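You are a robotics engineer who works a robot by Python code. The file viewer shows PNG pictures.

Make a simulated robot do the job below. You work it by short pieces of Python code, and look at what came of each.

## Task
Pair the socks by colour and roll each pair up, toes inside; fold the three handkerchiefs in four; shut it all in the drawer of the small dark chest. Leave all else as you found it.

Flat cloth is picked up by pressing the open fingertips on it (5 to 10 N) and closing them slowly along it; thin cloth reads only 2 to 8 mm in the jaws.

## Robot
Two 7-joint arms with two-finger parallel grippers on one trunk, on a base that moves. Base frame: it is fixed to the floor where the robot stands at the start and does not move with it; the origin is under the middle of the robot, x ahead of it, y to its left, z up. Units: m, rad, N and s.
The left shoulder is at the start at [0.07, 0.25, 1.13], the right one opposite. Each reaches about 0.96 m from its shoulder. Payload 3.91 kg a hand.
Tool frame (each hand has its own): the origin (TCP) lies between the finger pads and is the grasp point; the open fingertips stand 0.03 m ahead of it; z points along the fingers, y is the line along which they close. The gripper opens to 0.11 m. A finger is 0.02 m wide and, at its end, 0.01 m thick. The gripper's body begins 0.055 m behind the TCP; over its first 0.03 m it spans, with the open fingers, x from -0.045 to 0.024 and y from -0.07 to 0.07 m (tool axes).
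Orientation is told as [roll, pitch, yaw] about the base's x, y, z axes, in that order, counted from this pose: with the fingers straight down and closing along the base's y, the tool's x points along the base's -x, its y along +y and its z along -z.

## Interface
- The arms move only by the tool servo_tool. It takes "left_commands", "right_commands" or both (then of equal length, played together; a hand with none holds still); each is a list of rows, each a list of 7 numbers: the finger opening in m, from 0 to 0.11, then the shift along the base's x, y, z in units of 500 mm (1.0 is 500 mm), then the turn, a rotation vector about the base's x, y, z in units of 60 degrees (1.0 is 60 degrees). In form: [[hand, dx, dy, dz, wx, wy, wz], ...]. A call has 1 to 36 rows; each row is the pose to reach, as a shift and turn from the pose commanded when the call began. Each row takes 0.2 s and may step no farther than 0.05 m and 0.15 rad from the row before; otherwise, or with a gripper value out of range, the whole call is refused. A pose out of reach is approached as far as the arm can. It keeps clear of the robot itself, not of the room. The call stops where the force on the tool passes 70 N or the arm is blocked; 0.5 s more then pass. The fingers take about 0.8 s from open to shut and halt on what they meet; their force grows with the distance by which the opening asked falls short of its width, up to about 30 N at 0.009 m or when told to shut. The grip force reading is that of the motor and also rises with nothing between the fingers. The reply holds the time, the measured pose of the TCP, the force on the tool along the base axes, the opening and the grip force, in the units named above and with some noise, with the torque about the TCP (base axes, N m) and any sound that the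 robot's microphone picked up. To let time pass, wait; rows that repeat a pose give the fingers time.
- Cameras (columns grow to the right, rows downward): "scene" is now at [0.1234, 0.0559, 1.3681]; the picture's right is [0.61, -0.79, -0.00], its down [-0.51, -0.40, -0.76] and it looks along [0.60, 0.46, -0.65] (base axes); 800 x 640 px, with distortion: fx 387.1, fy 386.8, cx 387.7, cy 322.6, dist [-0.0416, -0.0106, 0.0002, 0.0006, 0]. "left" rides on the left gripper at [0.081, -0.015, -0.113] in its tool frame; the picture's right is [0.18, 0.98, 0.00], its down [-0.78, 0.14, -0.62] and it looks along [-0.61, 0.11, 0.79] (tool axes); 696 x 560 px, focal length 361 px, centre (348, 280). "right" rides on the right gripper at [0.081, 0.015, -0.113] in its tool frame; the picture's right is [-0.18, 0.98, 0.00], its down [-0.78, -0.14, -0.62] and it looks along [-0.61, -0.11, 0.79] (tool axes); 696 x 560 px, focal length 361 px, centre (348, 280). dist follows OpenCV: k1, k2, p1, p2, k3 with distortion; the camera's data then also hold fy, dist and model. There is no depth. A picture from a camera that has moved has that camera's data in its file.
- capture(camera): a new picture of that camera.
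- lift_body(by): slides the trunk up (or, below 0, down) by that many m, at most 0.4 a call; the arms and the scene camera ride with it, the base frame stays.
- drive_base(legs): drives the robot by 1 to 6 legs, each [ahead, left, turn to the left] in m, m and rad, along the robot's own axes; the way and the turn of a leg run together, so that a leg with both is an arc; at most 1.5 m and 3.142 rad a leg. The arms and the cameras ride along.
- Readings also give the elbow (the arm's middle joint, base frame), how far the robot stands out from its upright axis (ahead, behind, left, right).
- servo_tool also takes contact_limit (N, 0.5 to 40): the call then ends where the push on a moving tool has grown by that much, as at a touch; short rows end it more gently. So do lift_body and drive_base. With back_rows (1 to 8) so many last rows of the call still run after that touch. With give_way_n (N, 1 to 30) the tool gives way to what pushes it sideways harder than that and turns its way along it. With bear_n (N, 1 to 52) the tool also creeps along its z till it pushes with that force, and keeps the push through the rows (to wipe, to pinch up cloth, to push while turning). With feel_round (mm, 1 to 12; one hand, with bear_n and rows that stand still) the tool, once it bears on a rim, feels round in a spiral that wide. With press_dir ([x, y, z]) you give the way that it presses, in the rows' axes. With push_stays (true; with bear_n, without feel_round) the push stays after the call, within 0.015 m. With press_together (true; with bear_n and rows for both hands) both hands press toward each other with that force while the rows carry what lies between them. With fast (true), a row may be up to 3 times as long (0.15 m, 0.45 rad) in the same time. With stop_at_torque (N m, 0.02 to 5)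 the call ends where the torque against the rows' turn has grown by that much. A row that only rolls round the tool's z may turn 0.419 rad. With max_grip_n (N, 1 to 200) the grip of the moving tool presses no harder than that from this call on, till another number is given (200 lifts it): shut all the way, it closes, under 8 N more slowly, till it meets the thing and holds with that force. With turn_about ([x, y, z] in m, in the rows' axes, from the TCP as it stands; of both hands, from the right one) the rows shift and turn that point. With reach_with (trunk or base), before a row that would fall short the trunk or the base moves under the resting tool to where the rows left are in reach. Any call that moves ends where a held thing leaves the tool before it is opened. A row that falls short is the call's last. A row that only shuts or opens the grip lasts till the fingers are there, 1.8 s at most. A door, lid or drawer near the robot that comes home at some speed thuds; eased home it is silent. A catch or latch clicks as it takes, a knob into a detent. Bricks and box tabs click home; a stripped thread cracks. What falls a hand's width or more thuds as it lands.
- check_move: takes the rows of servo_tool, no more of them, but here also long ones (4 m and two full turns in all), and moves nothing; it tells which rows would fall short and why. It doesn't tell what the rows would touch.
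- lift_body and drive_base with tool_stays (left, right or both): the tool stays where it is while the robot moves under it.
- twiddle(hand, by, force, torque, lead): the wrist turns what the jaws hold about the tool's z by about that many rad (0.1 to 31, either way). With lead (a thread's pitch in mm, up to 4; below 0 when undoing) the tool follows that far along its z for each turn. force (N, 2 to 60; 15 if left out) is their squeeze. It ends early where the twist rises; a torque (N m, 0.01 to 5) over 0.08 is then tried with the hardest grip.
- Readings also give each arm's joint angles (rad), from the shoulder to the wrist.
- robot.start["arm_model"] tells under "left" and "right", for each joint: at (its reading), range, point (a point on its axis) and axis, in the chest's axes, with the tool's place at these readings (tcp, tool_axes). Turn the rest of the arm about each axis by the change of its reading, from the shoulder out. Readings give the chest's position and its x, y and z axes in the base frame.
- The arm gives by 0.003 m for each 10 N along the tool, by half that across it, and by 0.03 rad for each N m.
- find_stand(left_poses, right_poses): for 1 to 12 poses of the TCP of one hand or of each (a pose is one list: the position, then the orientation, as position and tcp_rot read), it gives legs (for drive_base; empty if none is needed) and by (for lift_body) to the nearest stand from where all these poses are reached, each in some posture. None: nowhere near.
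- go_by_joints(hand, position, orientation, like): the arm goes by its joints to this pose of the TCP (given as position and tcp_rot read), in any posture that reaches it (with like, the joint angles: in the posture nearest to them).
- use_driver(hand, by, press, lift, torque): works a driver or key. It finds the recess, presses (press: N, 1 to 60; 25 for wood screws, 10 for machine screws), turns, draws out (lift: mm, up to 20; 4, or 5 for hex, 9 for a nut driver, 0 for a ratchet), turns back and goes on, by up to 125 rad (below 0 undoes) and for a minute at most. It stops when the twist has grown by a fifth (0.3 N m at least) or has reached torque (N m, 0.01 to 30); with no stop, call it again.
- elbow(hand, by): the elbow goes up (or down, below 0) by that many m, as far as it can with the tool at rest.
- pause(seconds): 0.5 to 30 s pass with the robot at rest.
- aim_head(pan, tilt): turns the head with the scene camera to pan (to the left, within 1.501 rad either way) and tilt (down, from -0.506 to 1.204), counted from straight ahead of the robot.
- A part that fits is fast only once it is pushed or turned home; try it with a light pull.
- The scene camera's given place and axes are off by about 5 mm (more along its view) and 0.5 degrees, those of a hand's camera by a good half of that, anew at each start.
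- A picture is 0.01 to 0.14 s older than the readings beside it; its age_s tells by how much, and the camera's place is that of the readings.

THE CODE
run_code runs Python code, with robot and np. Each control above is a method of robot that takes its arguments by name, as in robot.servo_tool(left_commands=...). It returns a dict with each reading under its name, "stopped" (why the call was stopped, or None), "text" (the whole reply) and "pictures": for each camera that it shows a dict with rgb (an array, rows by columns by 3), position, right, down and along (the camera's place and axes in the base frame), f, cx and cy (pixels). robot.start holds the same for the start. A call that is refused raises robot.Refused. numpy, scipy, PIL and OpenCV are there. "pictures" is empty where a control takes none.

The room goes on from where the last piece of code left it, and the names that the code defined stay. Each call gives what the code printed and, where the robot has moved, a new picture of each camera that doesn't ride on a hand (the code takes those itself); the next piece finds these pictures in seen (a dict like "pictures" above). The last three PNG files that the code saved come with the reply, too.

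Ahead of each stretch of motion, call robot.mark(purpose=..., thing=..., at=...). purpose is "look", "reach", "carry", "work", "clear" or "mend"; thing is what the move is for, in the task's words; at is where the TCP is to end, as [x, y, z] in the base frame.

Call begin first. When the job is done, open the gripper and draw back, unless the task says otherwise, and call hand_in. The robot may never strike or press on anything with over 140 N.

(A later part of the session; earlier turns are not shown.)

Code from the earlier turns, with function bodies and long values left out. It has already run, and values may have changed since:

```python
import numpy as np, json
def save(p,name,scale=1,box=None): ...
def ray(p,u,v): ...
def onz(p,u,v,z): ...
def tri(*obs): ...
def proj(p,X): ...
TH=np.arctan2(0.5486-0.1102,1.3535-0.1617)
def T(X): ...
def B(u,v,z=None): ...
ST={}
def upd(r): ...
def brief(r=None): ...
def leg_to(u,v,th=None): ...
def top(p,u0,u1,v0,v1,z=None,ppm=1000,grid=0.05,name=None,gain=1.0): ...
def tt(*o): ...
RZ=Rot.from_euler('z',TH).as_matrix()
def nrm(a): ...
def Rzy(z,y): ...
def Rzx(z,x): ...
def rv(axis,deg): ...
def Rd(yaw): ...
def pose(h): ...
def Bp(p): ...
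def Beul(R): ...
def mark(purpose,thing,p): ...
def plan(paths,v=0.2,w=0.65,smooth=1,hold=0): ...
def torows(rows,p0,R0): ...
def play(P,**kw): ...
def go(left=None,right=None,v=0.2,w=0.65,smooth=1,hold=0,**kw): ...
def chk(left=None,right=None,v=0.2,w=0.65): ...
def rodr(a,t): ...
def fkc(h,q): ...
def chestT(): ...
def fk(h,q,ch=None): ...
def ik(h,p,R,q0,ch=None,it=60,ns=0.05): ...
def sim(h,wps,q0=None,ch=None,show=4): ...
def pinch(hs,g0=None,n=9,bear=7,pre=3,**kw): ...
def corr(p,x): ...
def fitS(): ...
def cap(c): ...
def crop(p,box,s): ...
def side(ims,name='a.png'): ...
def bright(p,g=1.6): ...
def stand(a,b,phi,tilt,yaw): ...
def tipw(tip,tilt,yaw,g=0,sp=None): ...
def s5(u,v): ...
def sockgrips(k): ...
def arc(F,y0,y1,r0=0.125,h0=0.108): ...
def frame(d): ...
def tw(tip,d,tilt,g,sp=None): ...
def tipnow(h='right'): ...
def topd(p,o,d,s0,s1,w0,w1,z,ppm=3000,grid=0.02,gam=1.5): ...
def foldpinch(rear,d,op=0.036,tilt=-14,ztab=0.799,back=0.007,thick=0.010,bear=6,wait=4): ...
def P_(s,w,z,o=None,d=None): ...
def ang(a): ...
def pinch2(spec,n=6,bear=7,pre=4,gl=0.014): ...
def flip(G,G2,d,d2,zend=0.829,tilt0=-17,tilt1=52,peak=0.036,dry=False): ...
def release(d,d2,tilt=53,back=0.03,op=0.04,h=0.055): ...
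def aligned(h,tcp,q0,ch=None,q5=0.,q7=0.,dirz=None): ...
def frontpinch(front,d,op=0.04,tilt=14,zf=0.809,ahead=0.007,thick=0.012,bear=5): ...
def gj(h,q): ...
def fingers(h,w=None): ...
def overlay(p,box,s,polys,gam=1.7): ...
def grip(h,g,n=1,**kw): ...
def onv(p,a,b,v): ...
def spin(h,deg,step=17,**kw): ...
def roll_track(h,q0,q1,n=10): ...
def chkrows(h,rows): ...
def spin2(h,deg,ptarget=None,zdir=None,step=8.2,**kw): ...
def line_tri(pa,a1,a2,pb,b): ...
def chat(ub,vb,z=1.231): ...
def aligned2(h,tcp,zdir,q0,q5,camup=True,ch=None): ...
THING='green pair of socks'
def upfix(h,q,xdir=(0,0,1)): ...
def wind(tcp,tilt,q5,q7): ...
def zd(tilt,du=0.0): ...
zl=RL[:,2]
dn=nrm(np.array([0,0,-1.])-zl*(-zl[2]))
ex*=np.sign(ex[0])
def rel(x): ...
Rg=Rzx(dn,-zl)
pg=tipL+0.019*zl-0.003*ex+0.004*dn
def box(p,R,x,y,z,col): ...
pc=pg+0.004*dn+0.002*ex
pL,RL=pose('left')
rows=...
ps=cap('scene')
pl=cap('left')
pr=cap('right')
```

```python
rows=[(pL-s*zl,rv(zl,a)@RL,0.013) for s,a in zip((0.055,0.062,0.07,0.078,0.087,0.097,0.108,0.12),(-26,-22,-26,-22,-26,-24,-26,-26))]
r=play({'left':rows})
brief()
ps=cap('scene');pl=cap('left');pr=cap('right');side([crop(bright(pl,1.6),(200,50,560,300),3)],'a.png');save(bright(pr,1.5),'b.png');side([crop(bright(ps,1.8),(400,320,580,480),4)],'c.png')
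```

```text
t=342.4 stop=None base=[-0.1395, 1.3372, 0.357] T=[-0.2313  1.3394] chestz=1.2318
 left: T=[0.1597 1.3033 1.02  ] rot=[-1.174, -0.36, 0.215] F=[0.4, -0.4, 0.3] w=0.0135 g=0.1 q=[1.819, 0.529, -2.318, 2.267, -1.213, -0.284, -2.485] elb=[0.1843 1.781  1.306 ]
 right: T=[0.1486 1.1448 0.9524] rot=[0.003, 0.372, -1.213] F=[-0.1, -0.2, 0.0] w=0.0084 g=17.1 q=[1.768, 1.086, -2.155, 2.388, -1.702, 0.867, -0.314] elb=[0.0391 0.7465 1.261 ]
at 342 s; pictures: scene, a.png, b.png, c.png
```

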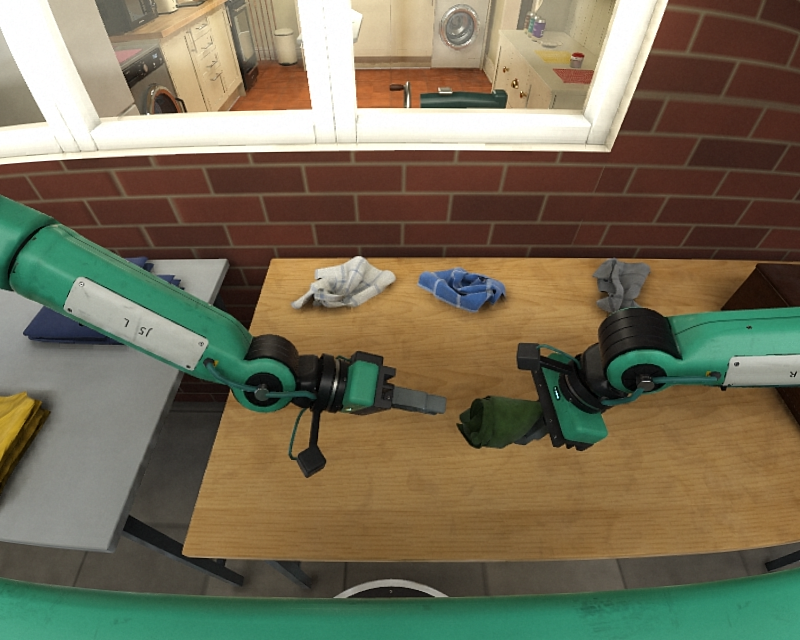

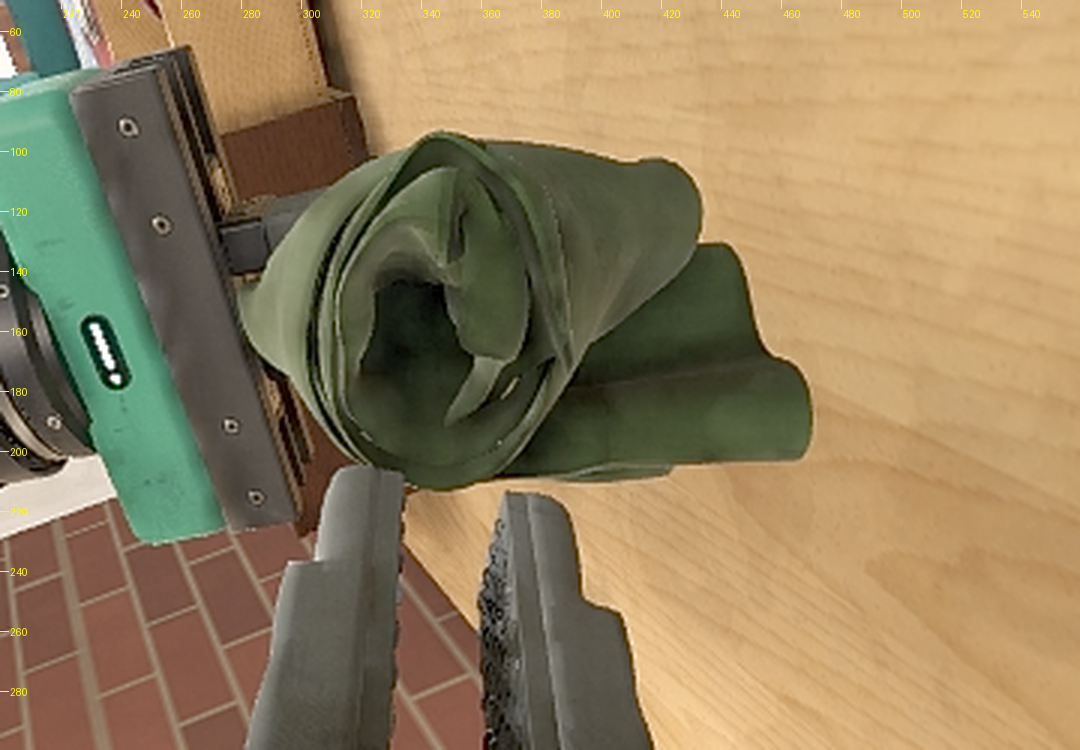

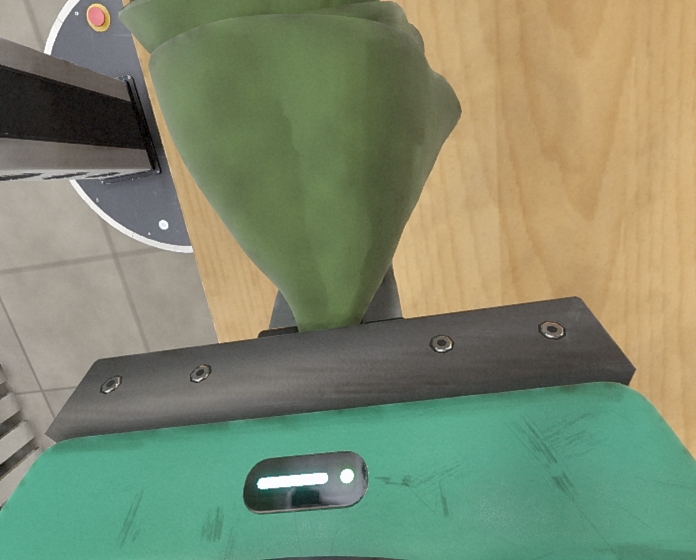

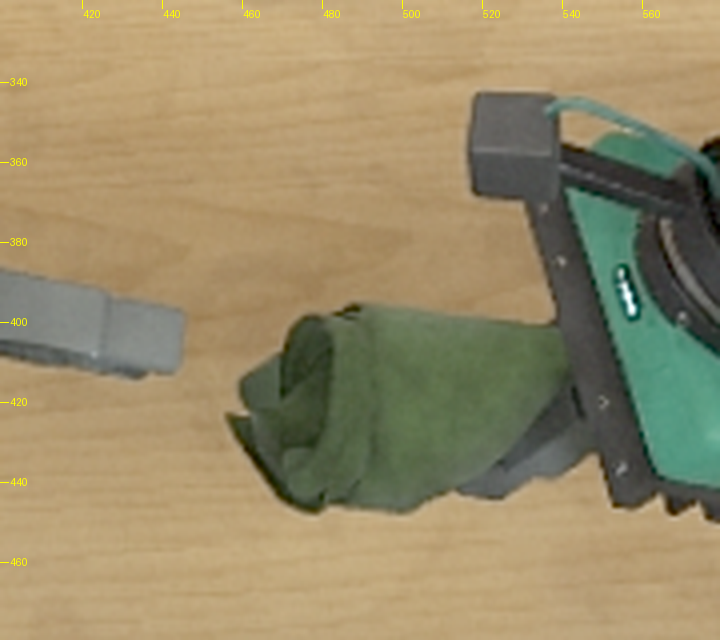

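```python
side([crop(ps,(280,245,410,320),6),crop(ps,(405,255,520,320),6)],'a.png')
side([crop(bright(ps,1.5),(580,245,670,330),6)],'b.png')
for q0 in ([1.6,0.6,-1.9,1.5,-1.5,1.3,0],[1.6,0.6,-1.9,1.5,1.5,-1.3,0]):
    for q7 in (-2,0,2):
        q,e,a,P=ik('left',np.array([0.45,1.5,1.0]),Rd(0),q0[:6]+[q7])
        print(np.round(q,2),round(e,3),round(a,2),np.round(P[3],2))
print(robot.start['left_joint angles'],robot.start['right_joint angles'])
```

```text
[ 1.62  0.51 -1.76  1.38 -1.5   1.41 -2.27] 0.0 0.0 [0.2  1.77 1.25]
[ 1.61  0.51 -1.75  1.38 -1.5   1.42 -2.27] 0.0 0.0 [0.2  1.77 1.24]
[ 2.32 -0.03 -2.54  1.58 -0.16  0.66  2.97] 0.248 0.79 [0.14 1.57 1.49]
[ 1.6   0.51 -1.73  1.38  1.62 -1.43  0.87] 0.0 0.0 [0.2  1.77 1.24]
[ 1.58  0.51 -1.7   1.38  1.61 -1.45  0.87] 0.0 0.0 [0.2  1.77 1.23]
[ 1.58  0.51 -1.7   1.38  1.61 -1.45  0.87] 0.0 0.0 [0.2  1.77 1.24]
[0.724, 1.955, -0.59, 2.398, 1.887, -1.475, 0.585] [1.669, 0.157, -1.41, 1.471, -1.482, 1.752, -1.81]
at 342 s; pictures: a.png, b.png
```

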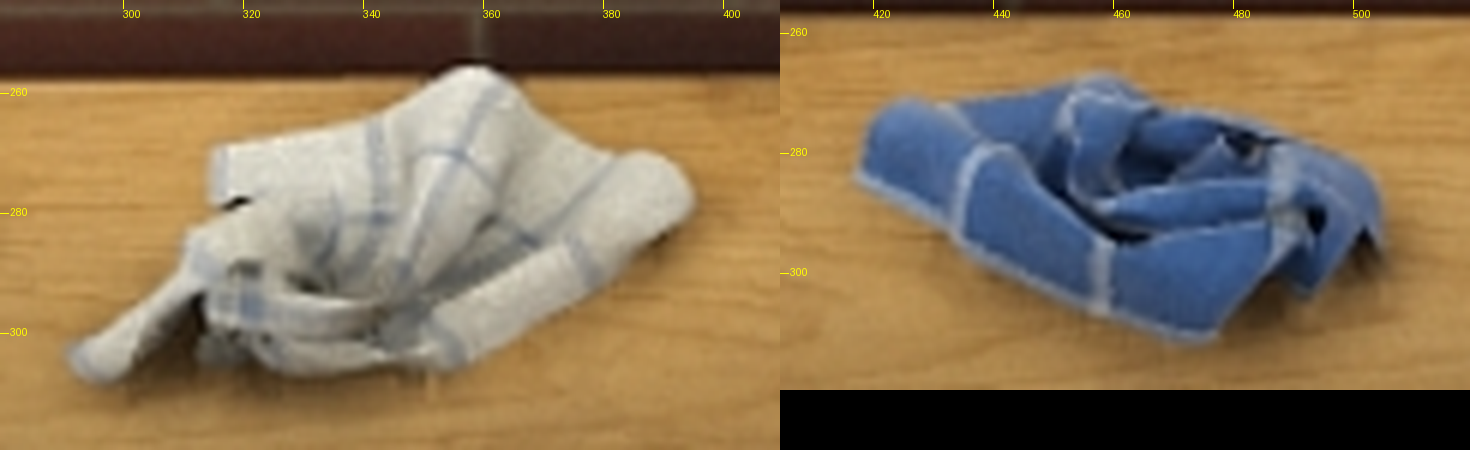

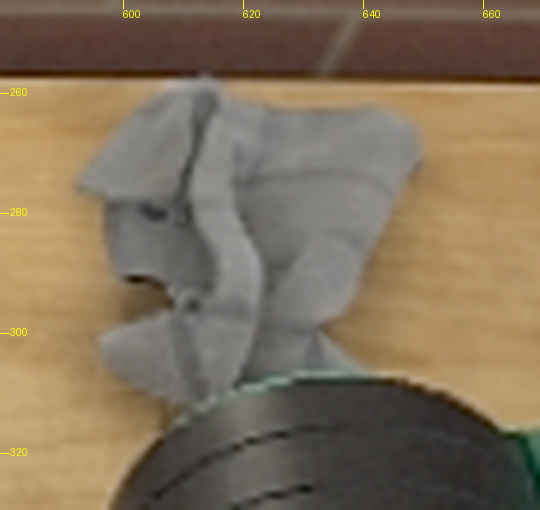

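```python
qn,e,a,P=ik('left',np.array([0.50,1.49,0.99]),Rd(0),[1.58,0.51,-1.7,1.38,1.61,-1.45,0.87],ns=0)
qc=np.array(ST['left_joint angles']);print(np.round(qn,2))
for k in np.linspace(0,1,9):
    p,R,P,A=fk('left',qc+(qn-qc)*k);print(np.round(p,3),np.round(R[:,2],2),'cam',np.round((p+R@[0.1,-0.015,-0.113]),3),'elb',np.round(P[3],2))
```

```text
[ 1.56  0.39 -1.7   1.14  1.62 -1.45  0.74]
[0.157 1.302 1.021] [ 0.01 -0.93 -0.36] cam [0.057 1.415 1.04 ] elb [0.18 1.78 1.31]
[0.26  1.288 1.042] [ 0.3  -0.92 -0.27] cam [0.139 1.354 1.106] elb [0.19 1.77 1.3 ]
[0.363 1.301 1.059] [ 0.58 -0.78 -0.22] cam [0.261 1.34  1.165] elb [0.2  1.76 1.29]
[0.452 1.338 1.066] [ 0.8  -0.54 -0.24] cam [0.382 1.387 1.192] elb [0.2  1.76 1.28]
[0.516 1.391 1.06 ] [ 0.9  -0.25 -0.35] cam [0.457 1.468 1.176] elb [0.2  1.75 1.27]
[0.549 1.443 1.04 ] [ 0.85  0.01 -0.53] cam [0.471 1.537 1.131] elb [0.21 1.74 1.26]
[0.551 1.482 1.014] [ 0.64  0.16 -0.75] cam [0.441 1.557 1.087] elb [0.21 1.74 1.25]
[0.531 1.498 0.994] [ 0.34  0.16 -0.93] cam [0.406 1.526 1.075] elb [0.21 1.73 1.24]
[0.5  1.49 0.99] [ 0. -0. -1.] cam [0.4   1.475 1.103] elb [0.22 1.72 1.23]
at 342 s; pictures: none, as the robot has not moved
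```

```python
mark('reach','white handkerchief',(0.50,1.49,0.99))
try:
    r=gj('left',qn)
except robot.Refused as e: print('REFUSED',e)
brief()
pl=cap('left');save(pl,'a.png');W1=pl;ps=cap('scene')
```

```text
t=346.6 stop=None base=[-0.1395, 1.3372, 0.357] T=[-0.2313  1.3394] chestz=1.228
 left: T=[0.4991 1.4906 0.9907] rot=[-0.002, -0.003, 0.351] F=[0.4, 0.0, 0.0] w=0.0135 g=0.1 q=[1.538, 0.407, -1.637, 1.171, 1.571, -1.48, 0.763] elb=[0.2134 1.733  1.2151]
 right: T=[0.1486 1.1448 0.9526] rot=[0.003, 0.372, -1.213] F=[-0.4, -0.6, 0.2] w=0.0084 g=16.8 q=[1.782, 1.089, -2.157, 2.395, -1.691, 0.873, -0.314] elb=[0.0378 0.7458 1.2597]
at 348 s; pictures: scene, a.png
```

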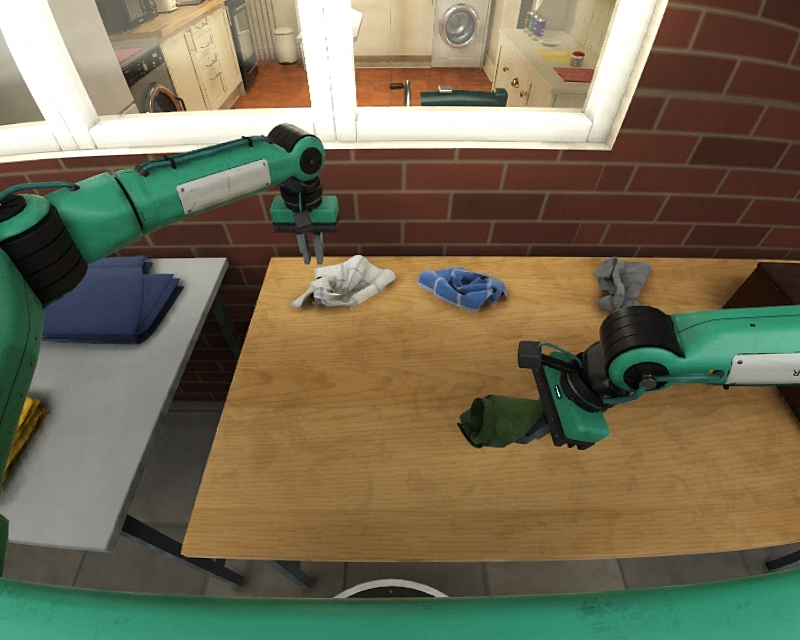

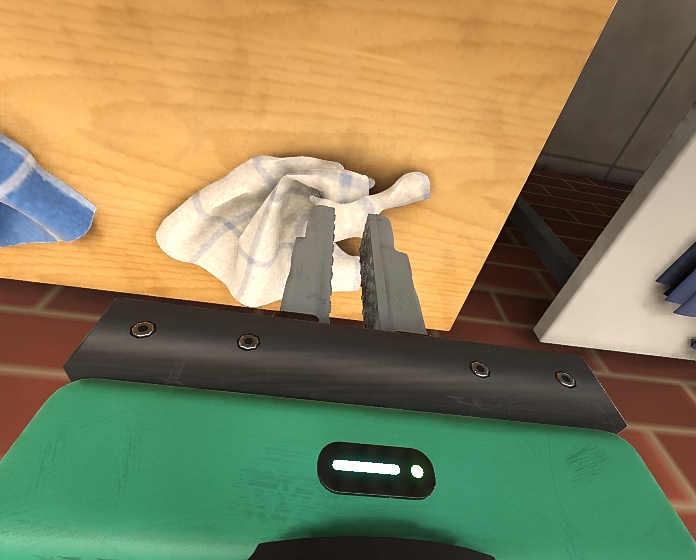

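```python
def dark(p,g=2.0):
    q=dict(p);q['rgb']=(255*(p['rgb']/255.)**g).astype(np.uint8);return q
side([crop(dark(pl),(145,135,445,315),4.5)],'a.png')
a=top(dark(pl),0.47,0.72,1.30,1.61,z=0.815,ppm=2400,grid=0.02);b=top(dark(ps,1.3),0.47,0.72,1.30,1.61,z=0.815,ppm=2400,grid=0.02)
side([a,b],'b.png')
```

```text
at 348 s; pictures: a.png, b.png
```

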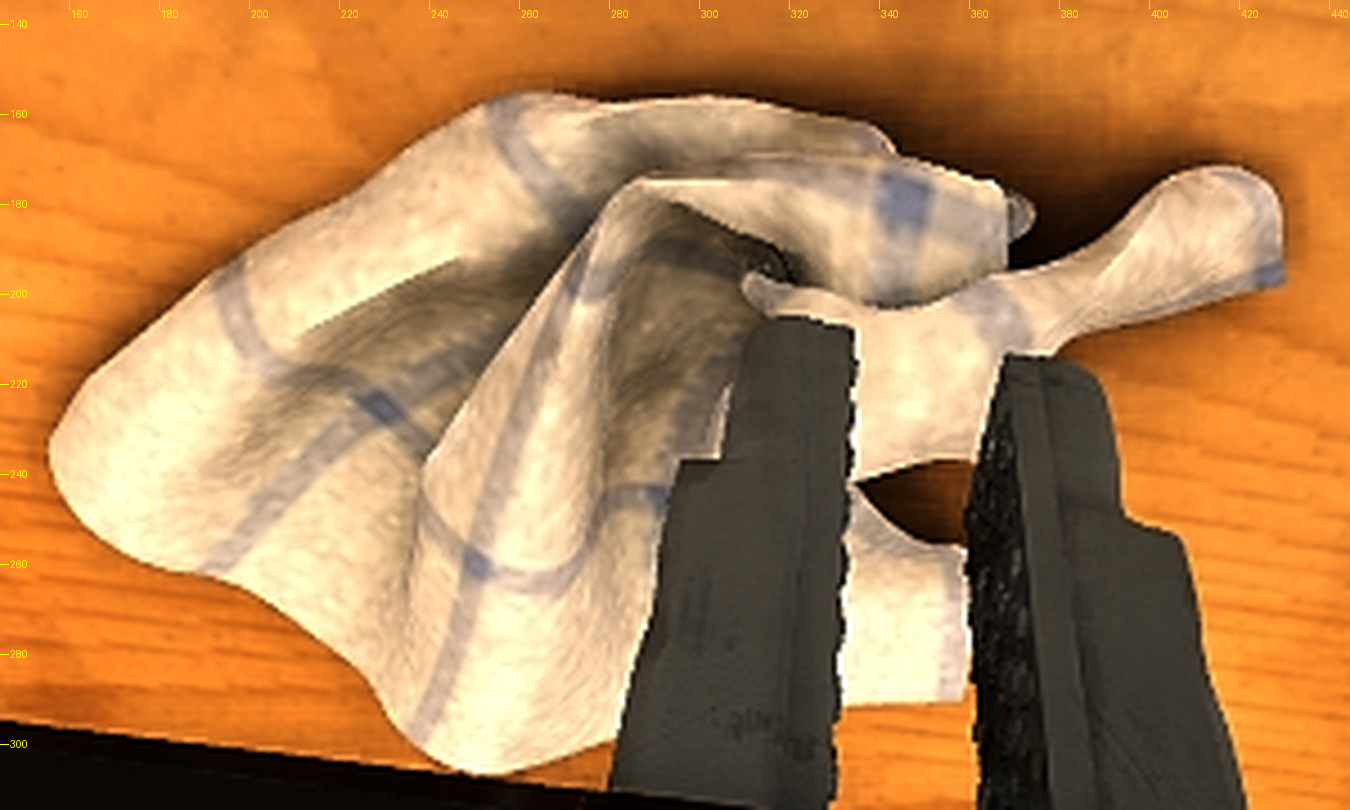

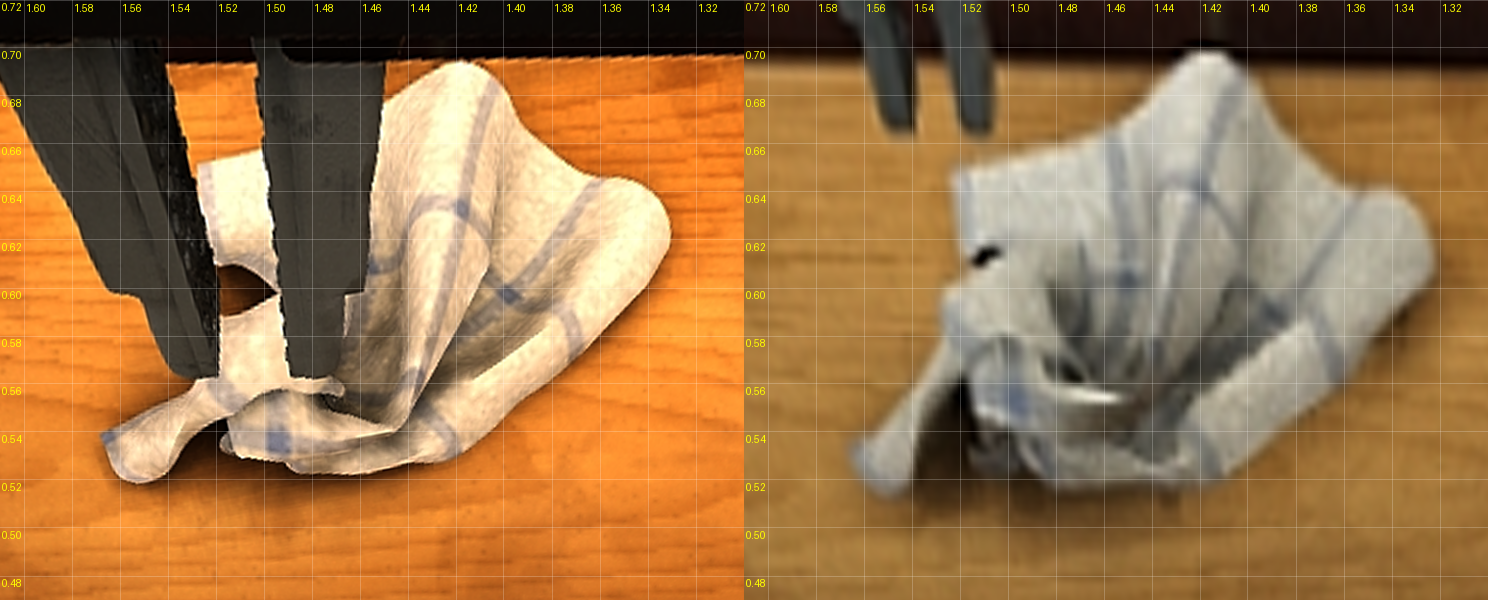

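```python
print('corner',tt((pl,429,196),(ps,291,303)),np.round(T(onz(pl,429,196,0.802)),3))
print('round end',tt((pl,415,172),(ps,297,308)),np.round(T(onz(pl,415,172,0.805)),3))
print('stripe',tt((pl,366,205),(ps,313,288)))
print('C1',tt((pl,358,291),(ps,315,269)),np.round(T(onz(pl,358,291,0.8)),3))
```

```text
corner (array([0.5452, 1.5712, 0.797 ]), [0.0015, 0.0015]) [0.543 1.571 0.802]
round end (array([0.5245, 1.5522, 0.801 ]), [0.0005, 0.0005]) [0.523 1.552 0.805]
stripe (array([0.5395, 1.5099, 0.8493]), [0.001, 0.001])
C1 (array([0.6751, 1.531 , 0.7878]), [0.0019, 0.0019]) [0.665 1.531 0.8  ]
at 348 s; pictures: none, as the robot has not moved
```

```python
THING='white handkerchief'
c=np.array([0.534,1.557,0.832]);Rw=Rd(-65)
mark('reach',THING,c)
r=go(left=[(c+[-0.003,-0.005,0.075],Rd(-58),0.05,0.15),(c+[0,0,0.03],Rw,0.05,0.1)])
pl=cap('left');save(dark(pl,1.5),'a.png');W2=pl
print('corner',np.round(proj(pl,B(0.543,1.571,0.802))),'round',np.round(proj(pl,B(0.523,1.552,0.805))));brief()
```

```text
corner [[378. 189.]] round [[324. 199.]]
t=350.7 stop=None base=[-0.1395, 1.3372, 0.357] T=[-0.2313  1.3394] chestz=1.2308
 left: T=[0.5343 1.5568 0.8613] rot=[0.0, 0.007, -0.778] F=[0.1, -0.2, 0.1] w=0.0507 g=0.1 q=[1.354, 0.367, -1.655, 0.873, 1.511, -1.321, -0.609] elb=[0.2097 1.7171 1.1479]
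 right: T=[0.1486 1.1448 0.9523] rot=[0.003, 0.372, -1.213] F=[-0.5, -0.3, 0.0] w=0.0084 g=16.6 q=[1.777, 1.086, -2.161, 2.391, -1.7, 0.867, -0.312] elb=[0.0388 0.7456 1.261 ]
at 351 s; pictures: scene, a.png
```

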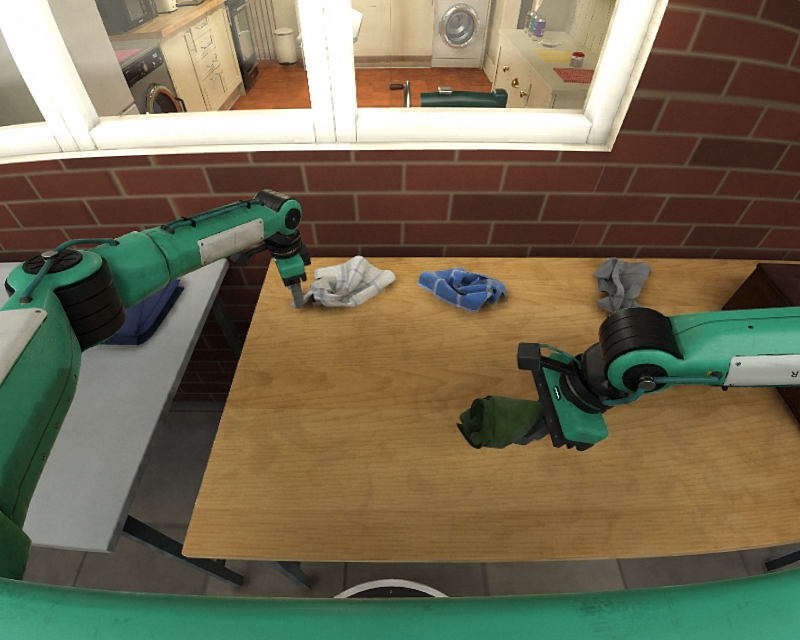

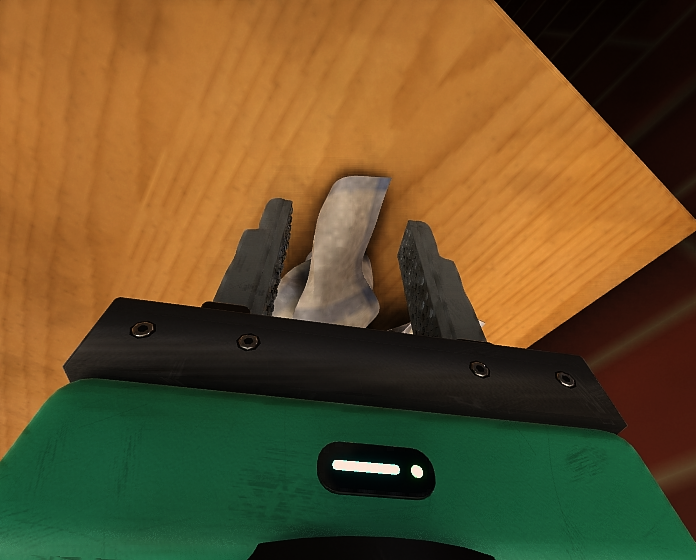

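```python
x1,e=tt((W1,429,196),(W2,389,178));x2,e2=tt((W1,415,172),(W2,338,181));print(np.round(x1,4),e,np.round(x2,4),e2)
m=(x1+x2)/2;c=m-0.011*Rw[:,0]+0.002*Rw[:,1];c[2]=0.831;print(np.round(c,4))
r=go(left=[(c+[0,0,0.001],Rw,0.048,0.07)])
r=pinch2({'left':(0,0,0)},n=6,bear=5,pre=3)
brief()
pl=cap('left');save(dark(pl,1.0),'a.png')
```

```text
[0.5484 1.5754 0.7887] [0.0003, 0.0003] [0.5287 1.5568 0.7855] [0.0012, 0.0012]
[0.545 1.557 0.831]
t=355.2 stop=None base=[-0.1395, 1.3372, 0.357] T=[-0.2313  1.3394] chestz=1.2307
 left: T=[0.5447 1.5563 0.8256] rot=[-0.003, -0.005, -0.782] F=[-1.3, -1.4, 5.1] w=0.0021 g=30.2 q=[1.297, 0.3, -1.63, 0.723, 1.506, -1.276, -0.696] elb=[0.2118 1.6909 1.125 ]
 right: T=[0.1483 1.1445 0.9525] rot=[0.003, 0.372, -1.213] F=[-0.3, -0.3, 0.0] w=0.0084 g=16.8 q=[1.777, 1.086, -2.161, 2.389, -1.698, 0.867, -0.314] elb=[0.0391 0.7463 1.261 ]
at 355 s; pictures: scene, a.png
```

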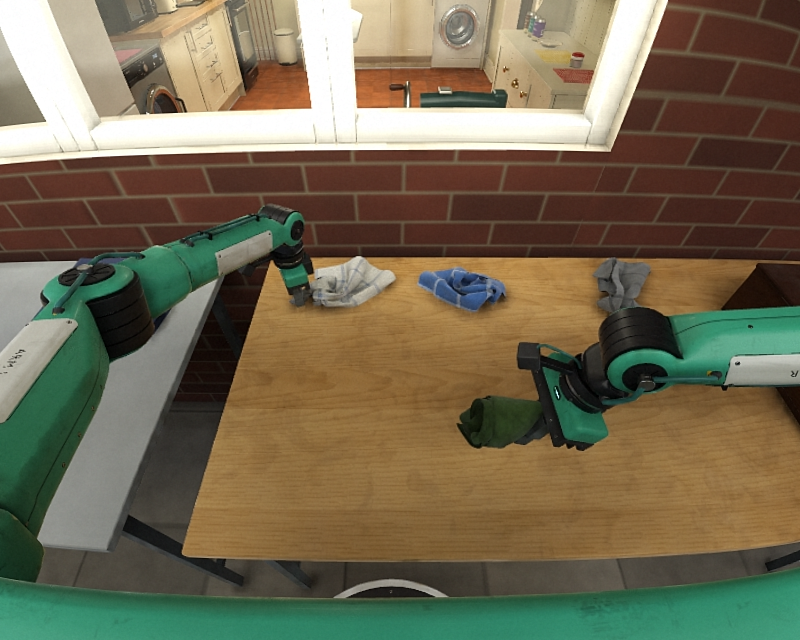

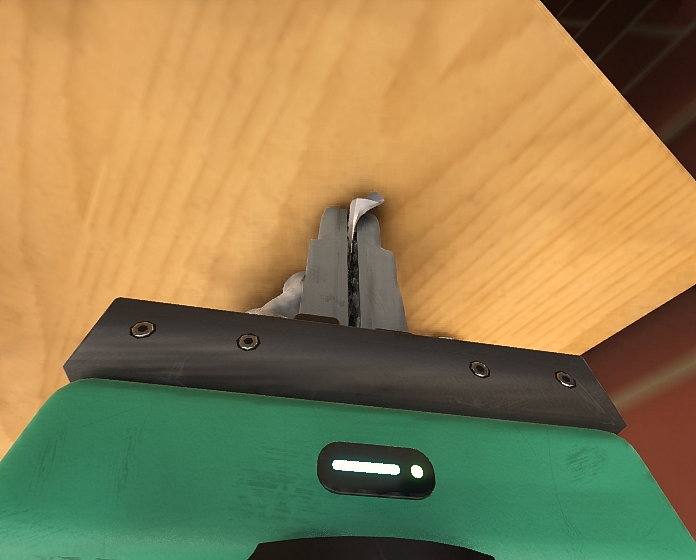

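```python
def fkb(h,q,base):
    ub,vb,hd,zc=base;Rc=rv([0,0,1],hd);c=np.array([ub,vb,zc])+Rc@[0.004,-0.003,0]
    p,R,P,A=fkc(h,q);return Rc@p+c,Rc@R,P@Rc.T+c,A@Rc.T
def ikb(h,p,R,q0,base,**kw):
    ub,vb,hd,zc=base;Rc=rv([0,0,1],hd);c=np.array([ub,vb,zc])+Rc@[0.004,-0.003,0]
    q,e,a,P=ik(h,Rc.T@(np.array(p)-c),Rc.T@R,q0,(0,0,0),**kw);return q,e,a,P@Rc.T+c
QL=[1.5,0.3,-1.7,1.6,1.6,-1.4,0.0];QR=[1.7,1.2,-1.9,2.0,-1.6,1.3,0.0]
for base in [(-0.232,0.90,0,1.23),(-0.232,0.80,0,1.23),(-0.232,0.85,-25,1.23),(-0.232,0.88,-40,1.23)]:
    print(base)
    for pL_,pR_ in(((0.03,0.495,0.87),(0.03,0.385,0.87)),((0.17,0.495,1.02),(0.17,0.385,1.02))):
        q,e,a,P=ikb('left',pL_,rv([1,0,0],-10)@Rd(-90),QL,base);print('  L',np.round(q,2),round(e,3),round(a,2),np.round(P[3],2),np.round(P[5],2))
        q,e,a,P=ikb('right',pR_,rv([1,0,0],10)@Rd(90),QR[:6]+[1.5],base);print('  R',np.round(q,2),round(e,3),round(a,2),np.round(P[3],2),np.round(P[5],2))
```

```text
(-0.232, 0.9, 0, 1.23)
  L [ 0.89 -0.37 -1.61  1.23  0.89 -1.53  0.22] 0.163 0.22 [0.12 0.98 1.  ] [0.12 0.61 0.99]
  R [ 1.22  1.89 -1.86  2.19 -1.67  0.95  1.82] 0.0 0.0 [-0.27  0.26  1.26] [0.03 0.35 1.06]
  L [ 1.5  -0.37 -1.57  1.05  1.49 -1.4   0.06] 0.147 0.2 [0.2  0.98 1.21] [0.28 0.62 1.2 ]
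  R [ 1.57  1.68 -1.64  2.02 -1.43  1.46  1.9 ] 0.0 0.0 [-0.18  0.25  1.23] [0.17 0.35 1.21]
(-0.232, 0.8, 0, 1.23)
  L [ 1.07 -0.37 -1.73  1.55  1.04 -1.44  0.4 ] 0.01 0.01 [0.16 0.88 1.05] [0.04 0.53 1.05]
  R [ 1.16  1.76 -1.86  2.39 -1.91  0.95  2.23] 0.0 0.0 [-0.21  0.15  1.25] [0.03 0.35 1.06]
  L [ 1.54 -0.33 -1.61  1.4   1.52 -1.37  0.17] 0.0 0.0 [0.21 0.9  1.22] [0.17 0.53 1.21]
  R [ 1.59  1.56 -1.66  2.2  -1.47  1.41  2.2 ] 0.0 0.0 [-0.14  0.15  1.23] [0.17 0.35 1.21]
(-0.232, 0.85, -25, 1.23)
  L [ 1.26 -0.12 -1.76  1.65  1.14 -1.32  0.71] 0.0 0.0 [0.25 0.82 1.11] [0.03 0.53 1.06]
  R [ 1.29  1.18 -1.75  2.08 -1.73  1.17  2.04] 0.0 0.0 [-0.28  0.19  1.18] [0.03 0.35 1.06]
  L [ 1.57  0.05 -1.63  1.6   1.5  -1.35  0.42] 0.0 0.0 [0.3  0.87 1.23] [0.17 0.53 1.21]
  R [ 1.65  0.91 -1.73  1.82 -1.39  1.39  2.02] 0.0 0.0 [-0.17  0.2   1.25] [0.17 0.35 1.21]
(-0.232, 0.88, -40, 1.23)
  L [ 1.3   0.09 -1.76  1.74  1.13 -1.3   0.86] 0.0 0.0 [0.29 0.79 1.12] [0.03 0.53 1.06]
  R [ 1.37  0.82 -1.77  1.83 -1.63  1.22  1.88] 0.0 0.0 [-0.31  0.25  1.17] [0.03 0.35 1.06]
  L [ 1.57  0.32 -1.64  1.73  1.47 -1.35  0.55] 0.0 0.0 [0.34 0.85 1.23] [0.17 0.53 1.21]
  R [ 1.64  0.53 -1.74  1.51 -1.33  1.4   1.82] 0.0 0.0 [-0.19  0.27  1.25] [0.17 0.35 1.21]
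at 355 s; pictures: none, as the robot has not moved
```

```python
Rhang=rv([0,1,0],-20)@Rd(-70)
sim('left',[((0.53,1.54,0.90),Rw),((0.45,1.53,1.10),rv([0,1,0],-10)@Rd(-68)),((0.27,1.55,1.25),Rhang)])
sim('right',[((0.16,1.09,1.0),rv([1,0,0],10)@Rd(-115)),((0.17,1.01,1.05),Rd(-160))])
print(leg_to(-0.232,0.82,TH-np.radians(20)))
```

```text
[0.53 1.54 0.9 ] q [ 1.38  0.37 -1.6   0.93  1.49 -1.38 -0.57] err 0.000 0.00 elb [0.21 1.72 1.16]
   [0.45 1.53 1.1 ] q [ 1.64  0.63 -1.54  1.53  1.49 -1.54 -0.28] err 0.000 0.00 elb [0.17 1.81 1.26]
   [0.27 1.55 1.25] q [ 1.97  0.89 -1.46  2.11  1.68 -1.68 -0.  ] err 0.000 0.00 elb [0.08 1.89 1.34]
   [0.16 1.09 1.  ] q [ 1.77  1.18 -1.94  2.38 -1.59  1.23  0.04] err 0.000 0.00 elb [0.01 0.73 1.26]
   [0.17 1.01 1.05] q [ 1.78  1.32 -1.77  2.34 -1.53  1.54  0.67] err 0.000 0.00 elb [-0.04  0.71  1.25]
[0.08882825907640997, -0.5145119462327059, -0.35358104336347523]
at 355 s; pictures: none, as the robot has not moved
```

```python
mark('carry',THING,(0.27,1.55,1.25))
r=go(left=[((0.54,1.54,0.90),Rw,0.0,0.15),((0.48,1.51,1.10),rv([0,1,0],-10)@Rd(-68),0.0,0.22),((0.27,1.53,1.26),Rhang,0.0,0.2)],
     right=[((0.15,1.13,0.97),rv([1,0,0],17)@Rd(-100),0.0),((0.16,1.09,1.01),rv([1,0,0],8)@Rd(-128),0.0),((0.17,1.01,1.05),Rd(-160),0.0)])
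brief()
ps=cap('scene');pl=cap('left');pr=cap('right');save(pl,'a.png');save(bright(pr,1.5),'b.png')
```

```text
t=359.3 stop=None base=[-0.1395, 1.3372, 0.357] T=[-0.2313  1.3394] chestz=1.2314
 left: T=[0.2705 1.5304 1.2577] rot=[0.333, -0.117, -0.887] F=[0.5, -0.2, 0.0] w=0.0021 g=30.4 q=[1.939, 0.829, -1.393, 2.094, 1.672, -1.73, 0.052] elb=[0.1031 1.8738 1.3371]
 right: T=[0.1698 1.0104 1.05  ] rot=[0.002, -0.003, -2.442] F=[0.0, -0.2, -0.6] w=0.0069 g=11.9 q=[2.089, 1.297, -2.11, 2.344, -1.501, 1.452, 0.66] elb=[-0.0461  0.7118  1.2851]
at 361 s; pictures: scene, a.png, b.png
```

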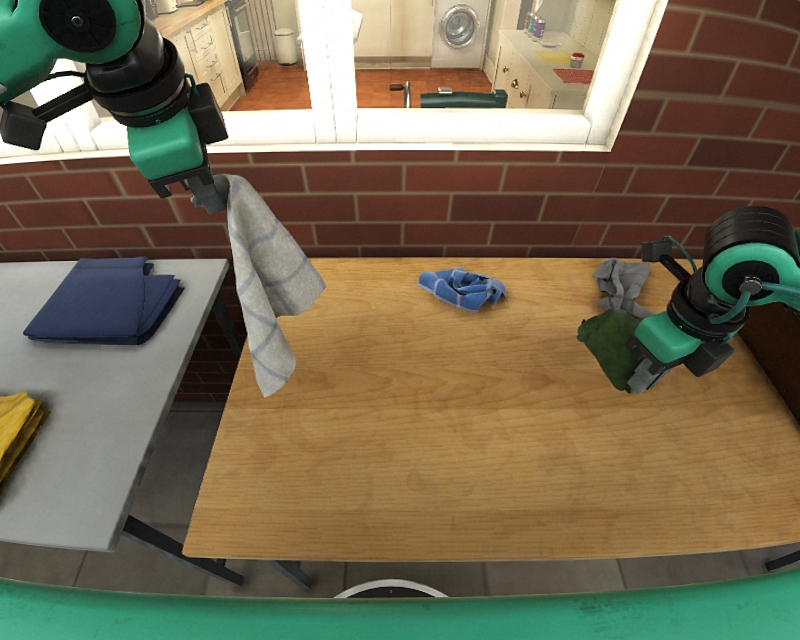

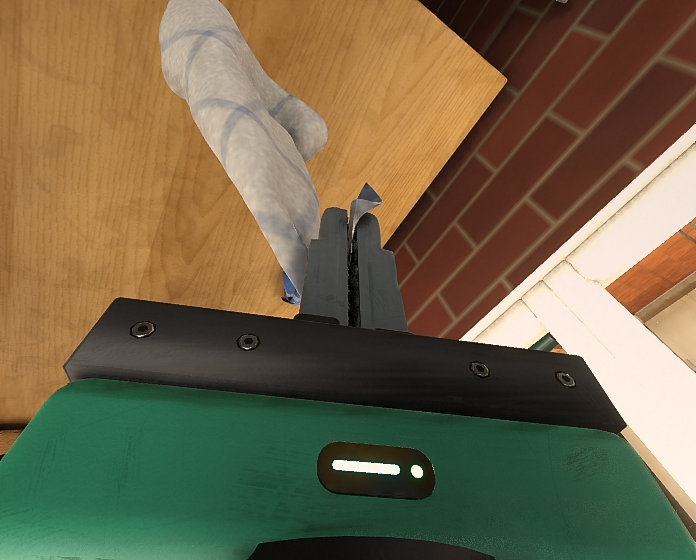

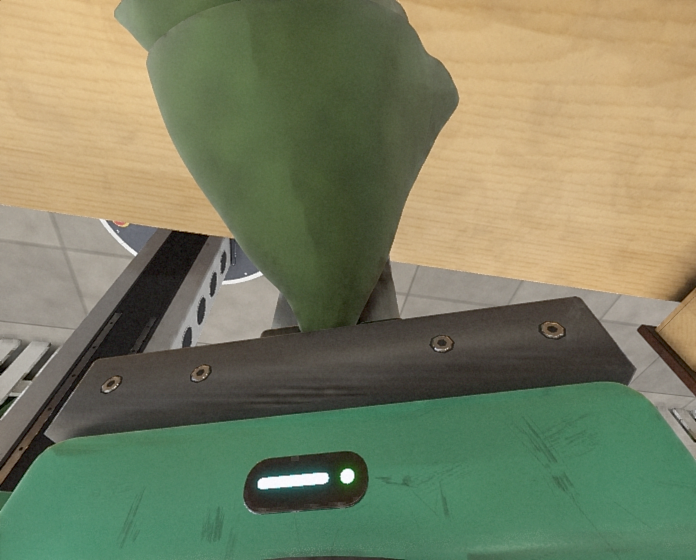

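```python
print(np.round(tipnow('left'),3))
for u in(0.25,0.28,0.31):
    o,dd=ray(ps,266,396);oT=T(o);dT=RZ.T@dd;print(np.round(oT+dT*(u-oT[0])/dT[0],3))
mark('carry','green pair of socks',(0.03,0.38,1.05))
r=upd(robot.drive_base(legs=[leg_to(-0.232,0.82,TH-np.radians(20))]));print(r['stopped'])
brief()
ps=cap('scene');pr=cap('right');save(bright(pr,1.5),'b.png')
```

```text
[0.281 1.53  1.23 ]
[0.25  1.553 0.875]
[0.28  1.572 0.824]
[0.31  1.59  0.773]
None
t=365.2 stop=None base=[0.0374, 0.8488, 0.0] T=[-0.2339  0.82  ] chestz=1.2314
 left: T=[0.3014 0.8211 1.2574] rot=[0.333, -0.113, -1.248] F=[0.0, -0.6, 0.0] w=0.0021 g=30.0 q=[1.937, 0.827, -1.393, 2.093, 1.672, -1.73, 0.045] elb=[0.2639 1.2017 1.3371]
 right: T=[0.0267 0.3686 1.0494] rot=[-0.002, -0.005, -2.803] F=[0.2, -0.5, -0.3] w=0.0063 g=16.2 q=[2.087, 1.297, -2.11, 2.34, -1.499, 1.452, 0.663] elb=[-0.2803  0.1649  1.2839]
at 367 s; pictures: scene, b.png
```

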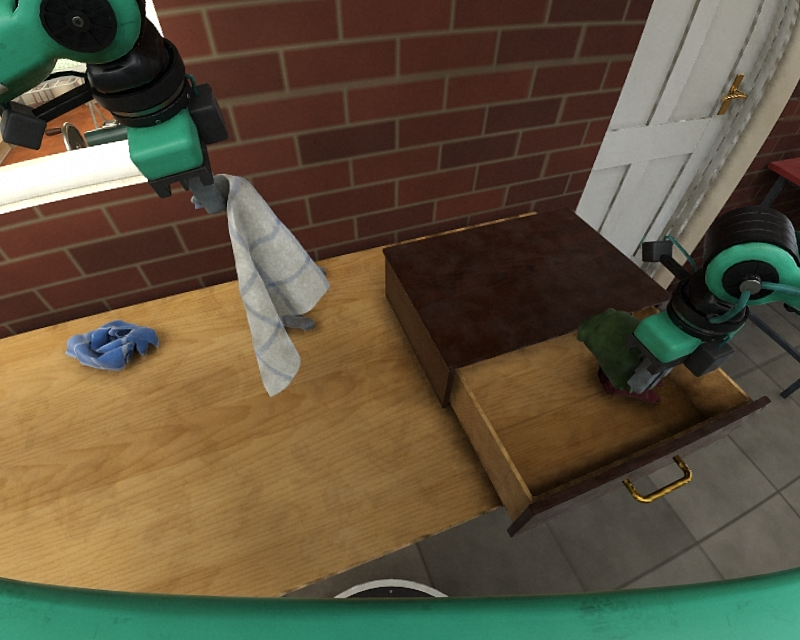

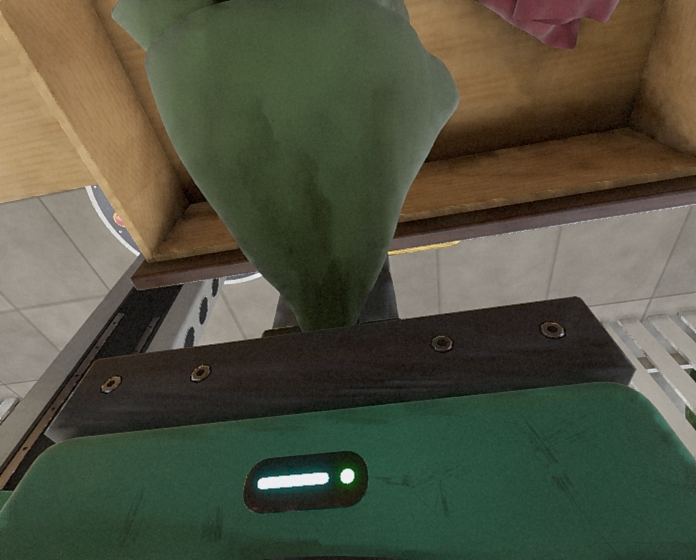

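```python
print('panel corner',np.round(T(onz(pr,137,283,0.93)),3),'side wall top',np.round(T(onz(pr,158,255,0.915)),3),np.round(T(onz(pr,22,0,0.915)),3),'floor corner',np.round(T(onz(pr,190,204,0.828)),3),np.round(T(onz(pr,630,128,0.828)),3))
print('scene: panel',np.round(T(onz(ps,511,531,0.93)),3),np.round(T(onz(ps,769,400,0.93)),3),'chest top',np.round(T(onz(ps,450,368,0.945)),3),'wall',np.round(T(onz(ps,533,497,0.915)),3),np.round(T(onz(ps,458,372,0.915)),3))
Rq=Rd(-180);pe=np.array([0.025,0.322,0.865])
mark('carry','green pair of socks',pe)
r=go(right=[((0.025,0.385,0.93),Rq,0.0,0.14),((0.025,0.38,0.903),Rq,0.0,0.08),((0.025,0.35,0.878),Rq,0.0,0.06),(pe,Rq,0.0,0.05)],hold=1)
brief()
ps=cap('scene');pr=cap('right');save(bright(pr,1.5),'b.png');side([crop(bright(ps,1.8),(480,330,700,520),4)],'a.png')
```

```text
panel corner [-0.042  0.559  0.93 ] side wall top [-0.027  0.539  0.915] [0.14  0.526 0.915] floor corner [-0.024  0.541  0.828] [-0.03   0.125  0.828]
scene: panel [-0.049  0.594  0.93 ] [-0.049  0.107  0.93 ] chest top [0.188 0.561 0.945] wall [-0.023  0.539  0.915] [0.193 0.539 0.915]
t=370.3 stop=None base=[0.0374, 0.8489, 0.002] T=[-0.2339  0.8201] chestz=1.2299
 left: T=[0.3016 0.8225 1.2576] rot=[0.333, -0.115, -1.248] F=[0.2, -0.1, -0.4] w=0.0021 g=30.0 q=[1.939, 0.827, -1.391, 2.091, 1.674, -1.731, 0.044] elb=[0.2633 1.202  1.3362]
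 right: T=[0.0247 0.3227 0.8663] rot=[-0.004, 0.003, -2.793] F=[-0.4, 1.1, 3.7] w=0.0066 g=15.3 q=[1.616, 1.288, -2.154, 2.147, -1.874, 1.112, 0.576] elb=[-0.2658  0.1606  1.225 ]
at 370 s; pictures: scene, b.png, a.png
```

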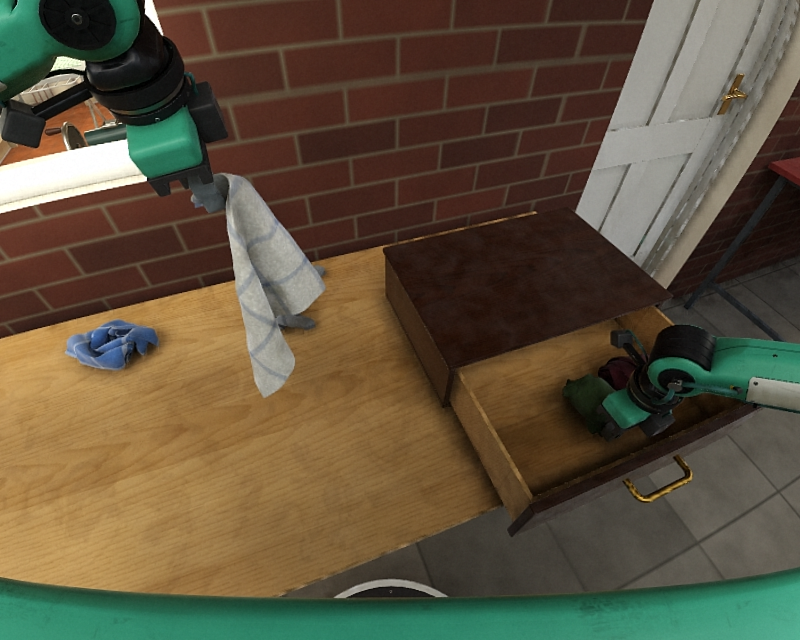

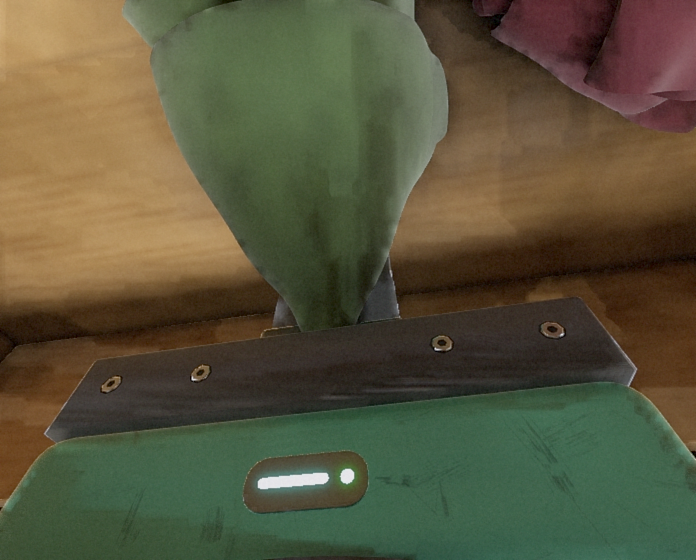

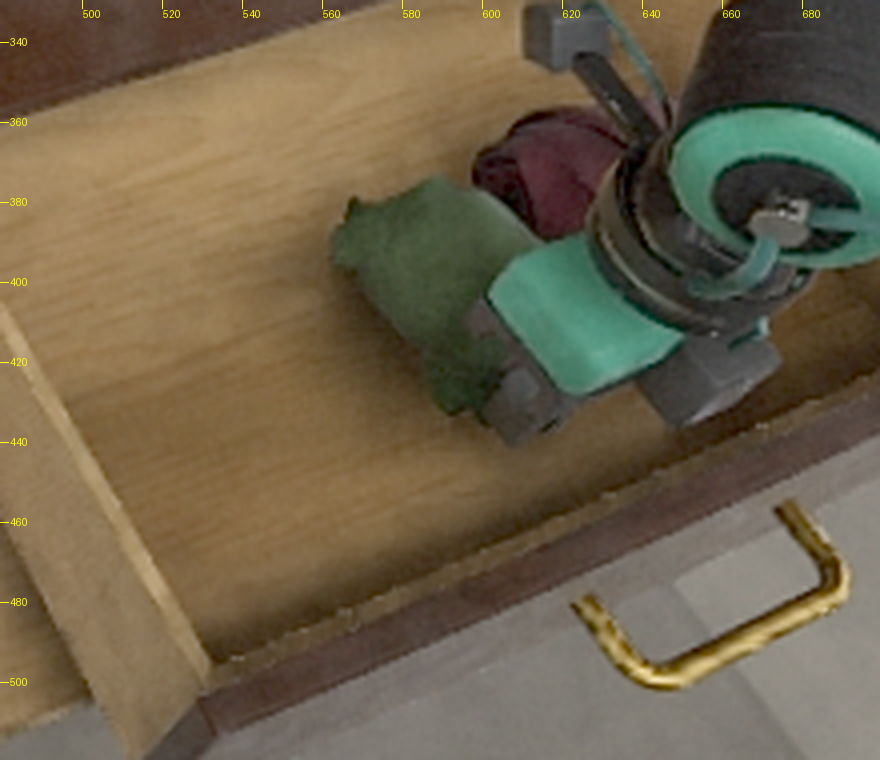

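```python
mark('clear','green pair of socks',(0.02,0.33,1.0))
p,R=pose('right')
rows=[(p+np.array([0,0,0.007])*min(1,k/2),R,g) for k,g in enumerate([0.0,0.016,0.025,0.034,0.043,0.052,0.06,0.068],1)]
r=play({'right':rows},max_grip_n=200)
r=go(right=[((0.018,0.322,0.89),Rq,0.076,0.08),((0.015,0.322,0.94),Rq,0.076,0.14),((0.03,0.35,1.02),Rq,0.07,0.2)])
brief()
ps=cap('scene');pr=cap('right');save(bright(pr,1.5),'b.png');side([crop(bright(ps,1.8),(480,330,700,520),4)],'a.png')
```

```text
t=374.7 stop=None base=[0.0374, 0.8489, 0.0] T=[-0.2339  0.8201] chestz=1.2293
 left: T=[0.3017 0.822  1.2576] rot=[0.333, -0.115, -1.248] F=[0.6, -0.6, -0.2] w=0.0021 g=29.5 q=[1.941, 0.827, -1.391, 2.091, 1.676, -1.733, 0.044] elb=[0.2641 1.2015 1.336 ]
 right: T=[0.0301 0.3501 1.0199] rot=[0.005, 0.005, -2.782] F=[0.0, 0.0, -0.3] w=0.0696 g=0.0 q=[1.922, 1.337, -2.014, 2.306, -1.59, 1.44, 0.592] elb=[-0.2885  0.1626  1.259 ]
at 375 s; pictures: scene, b.png, a.png
```

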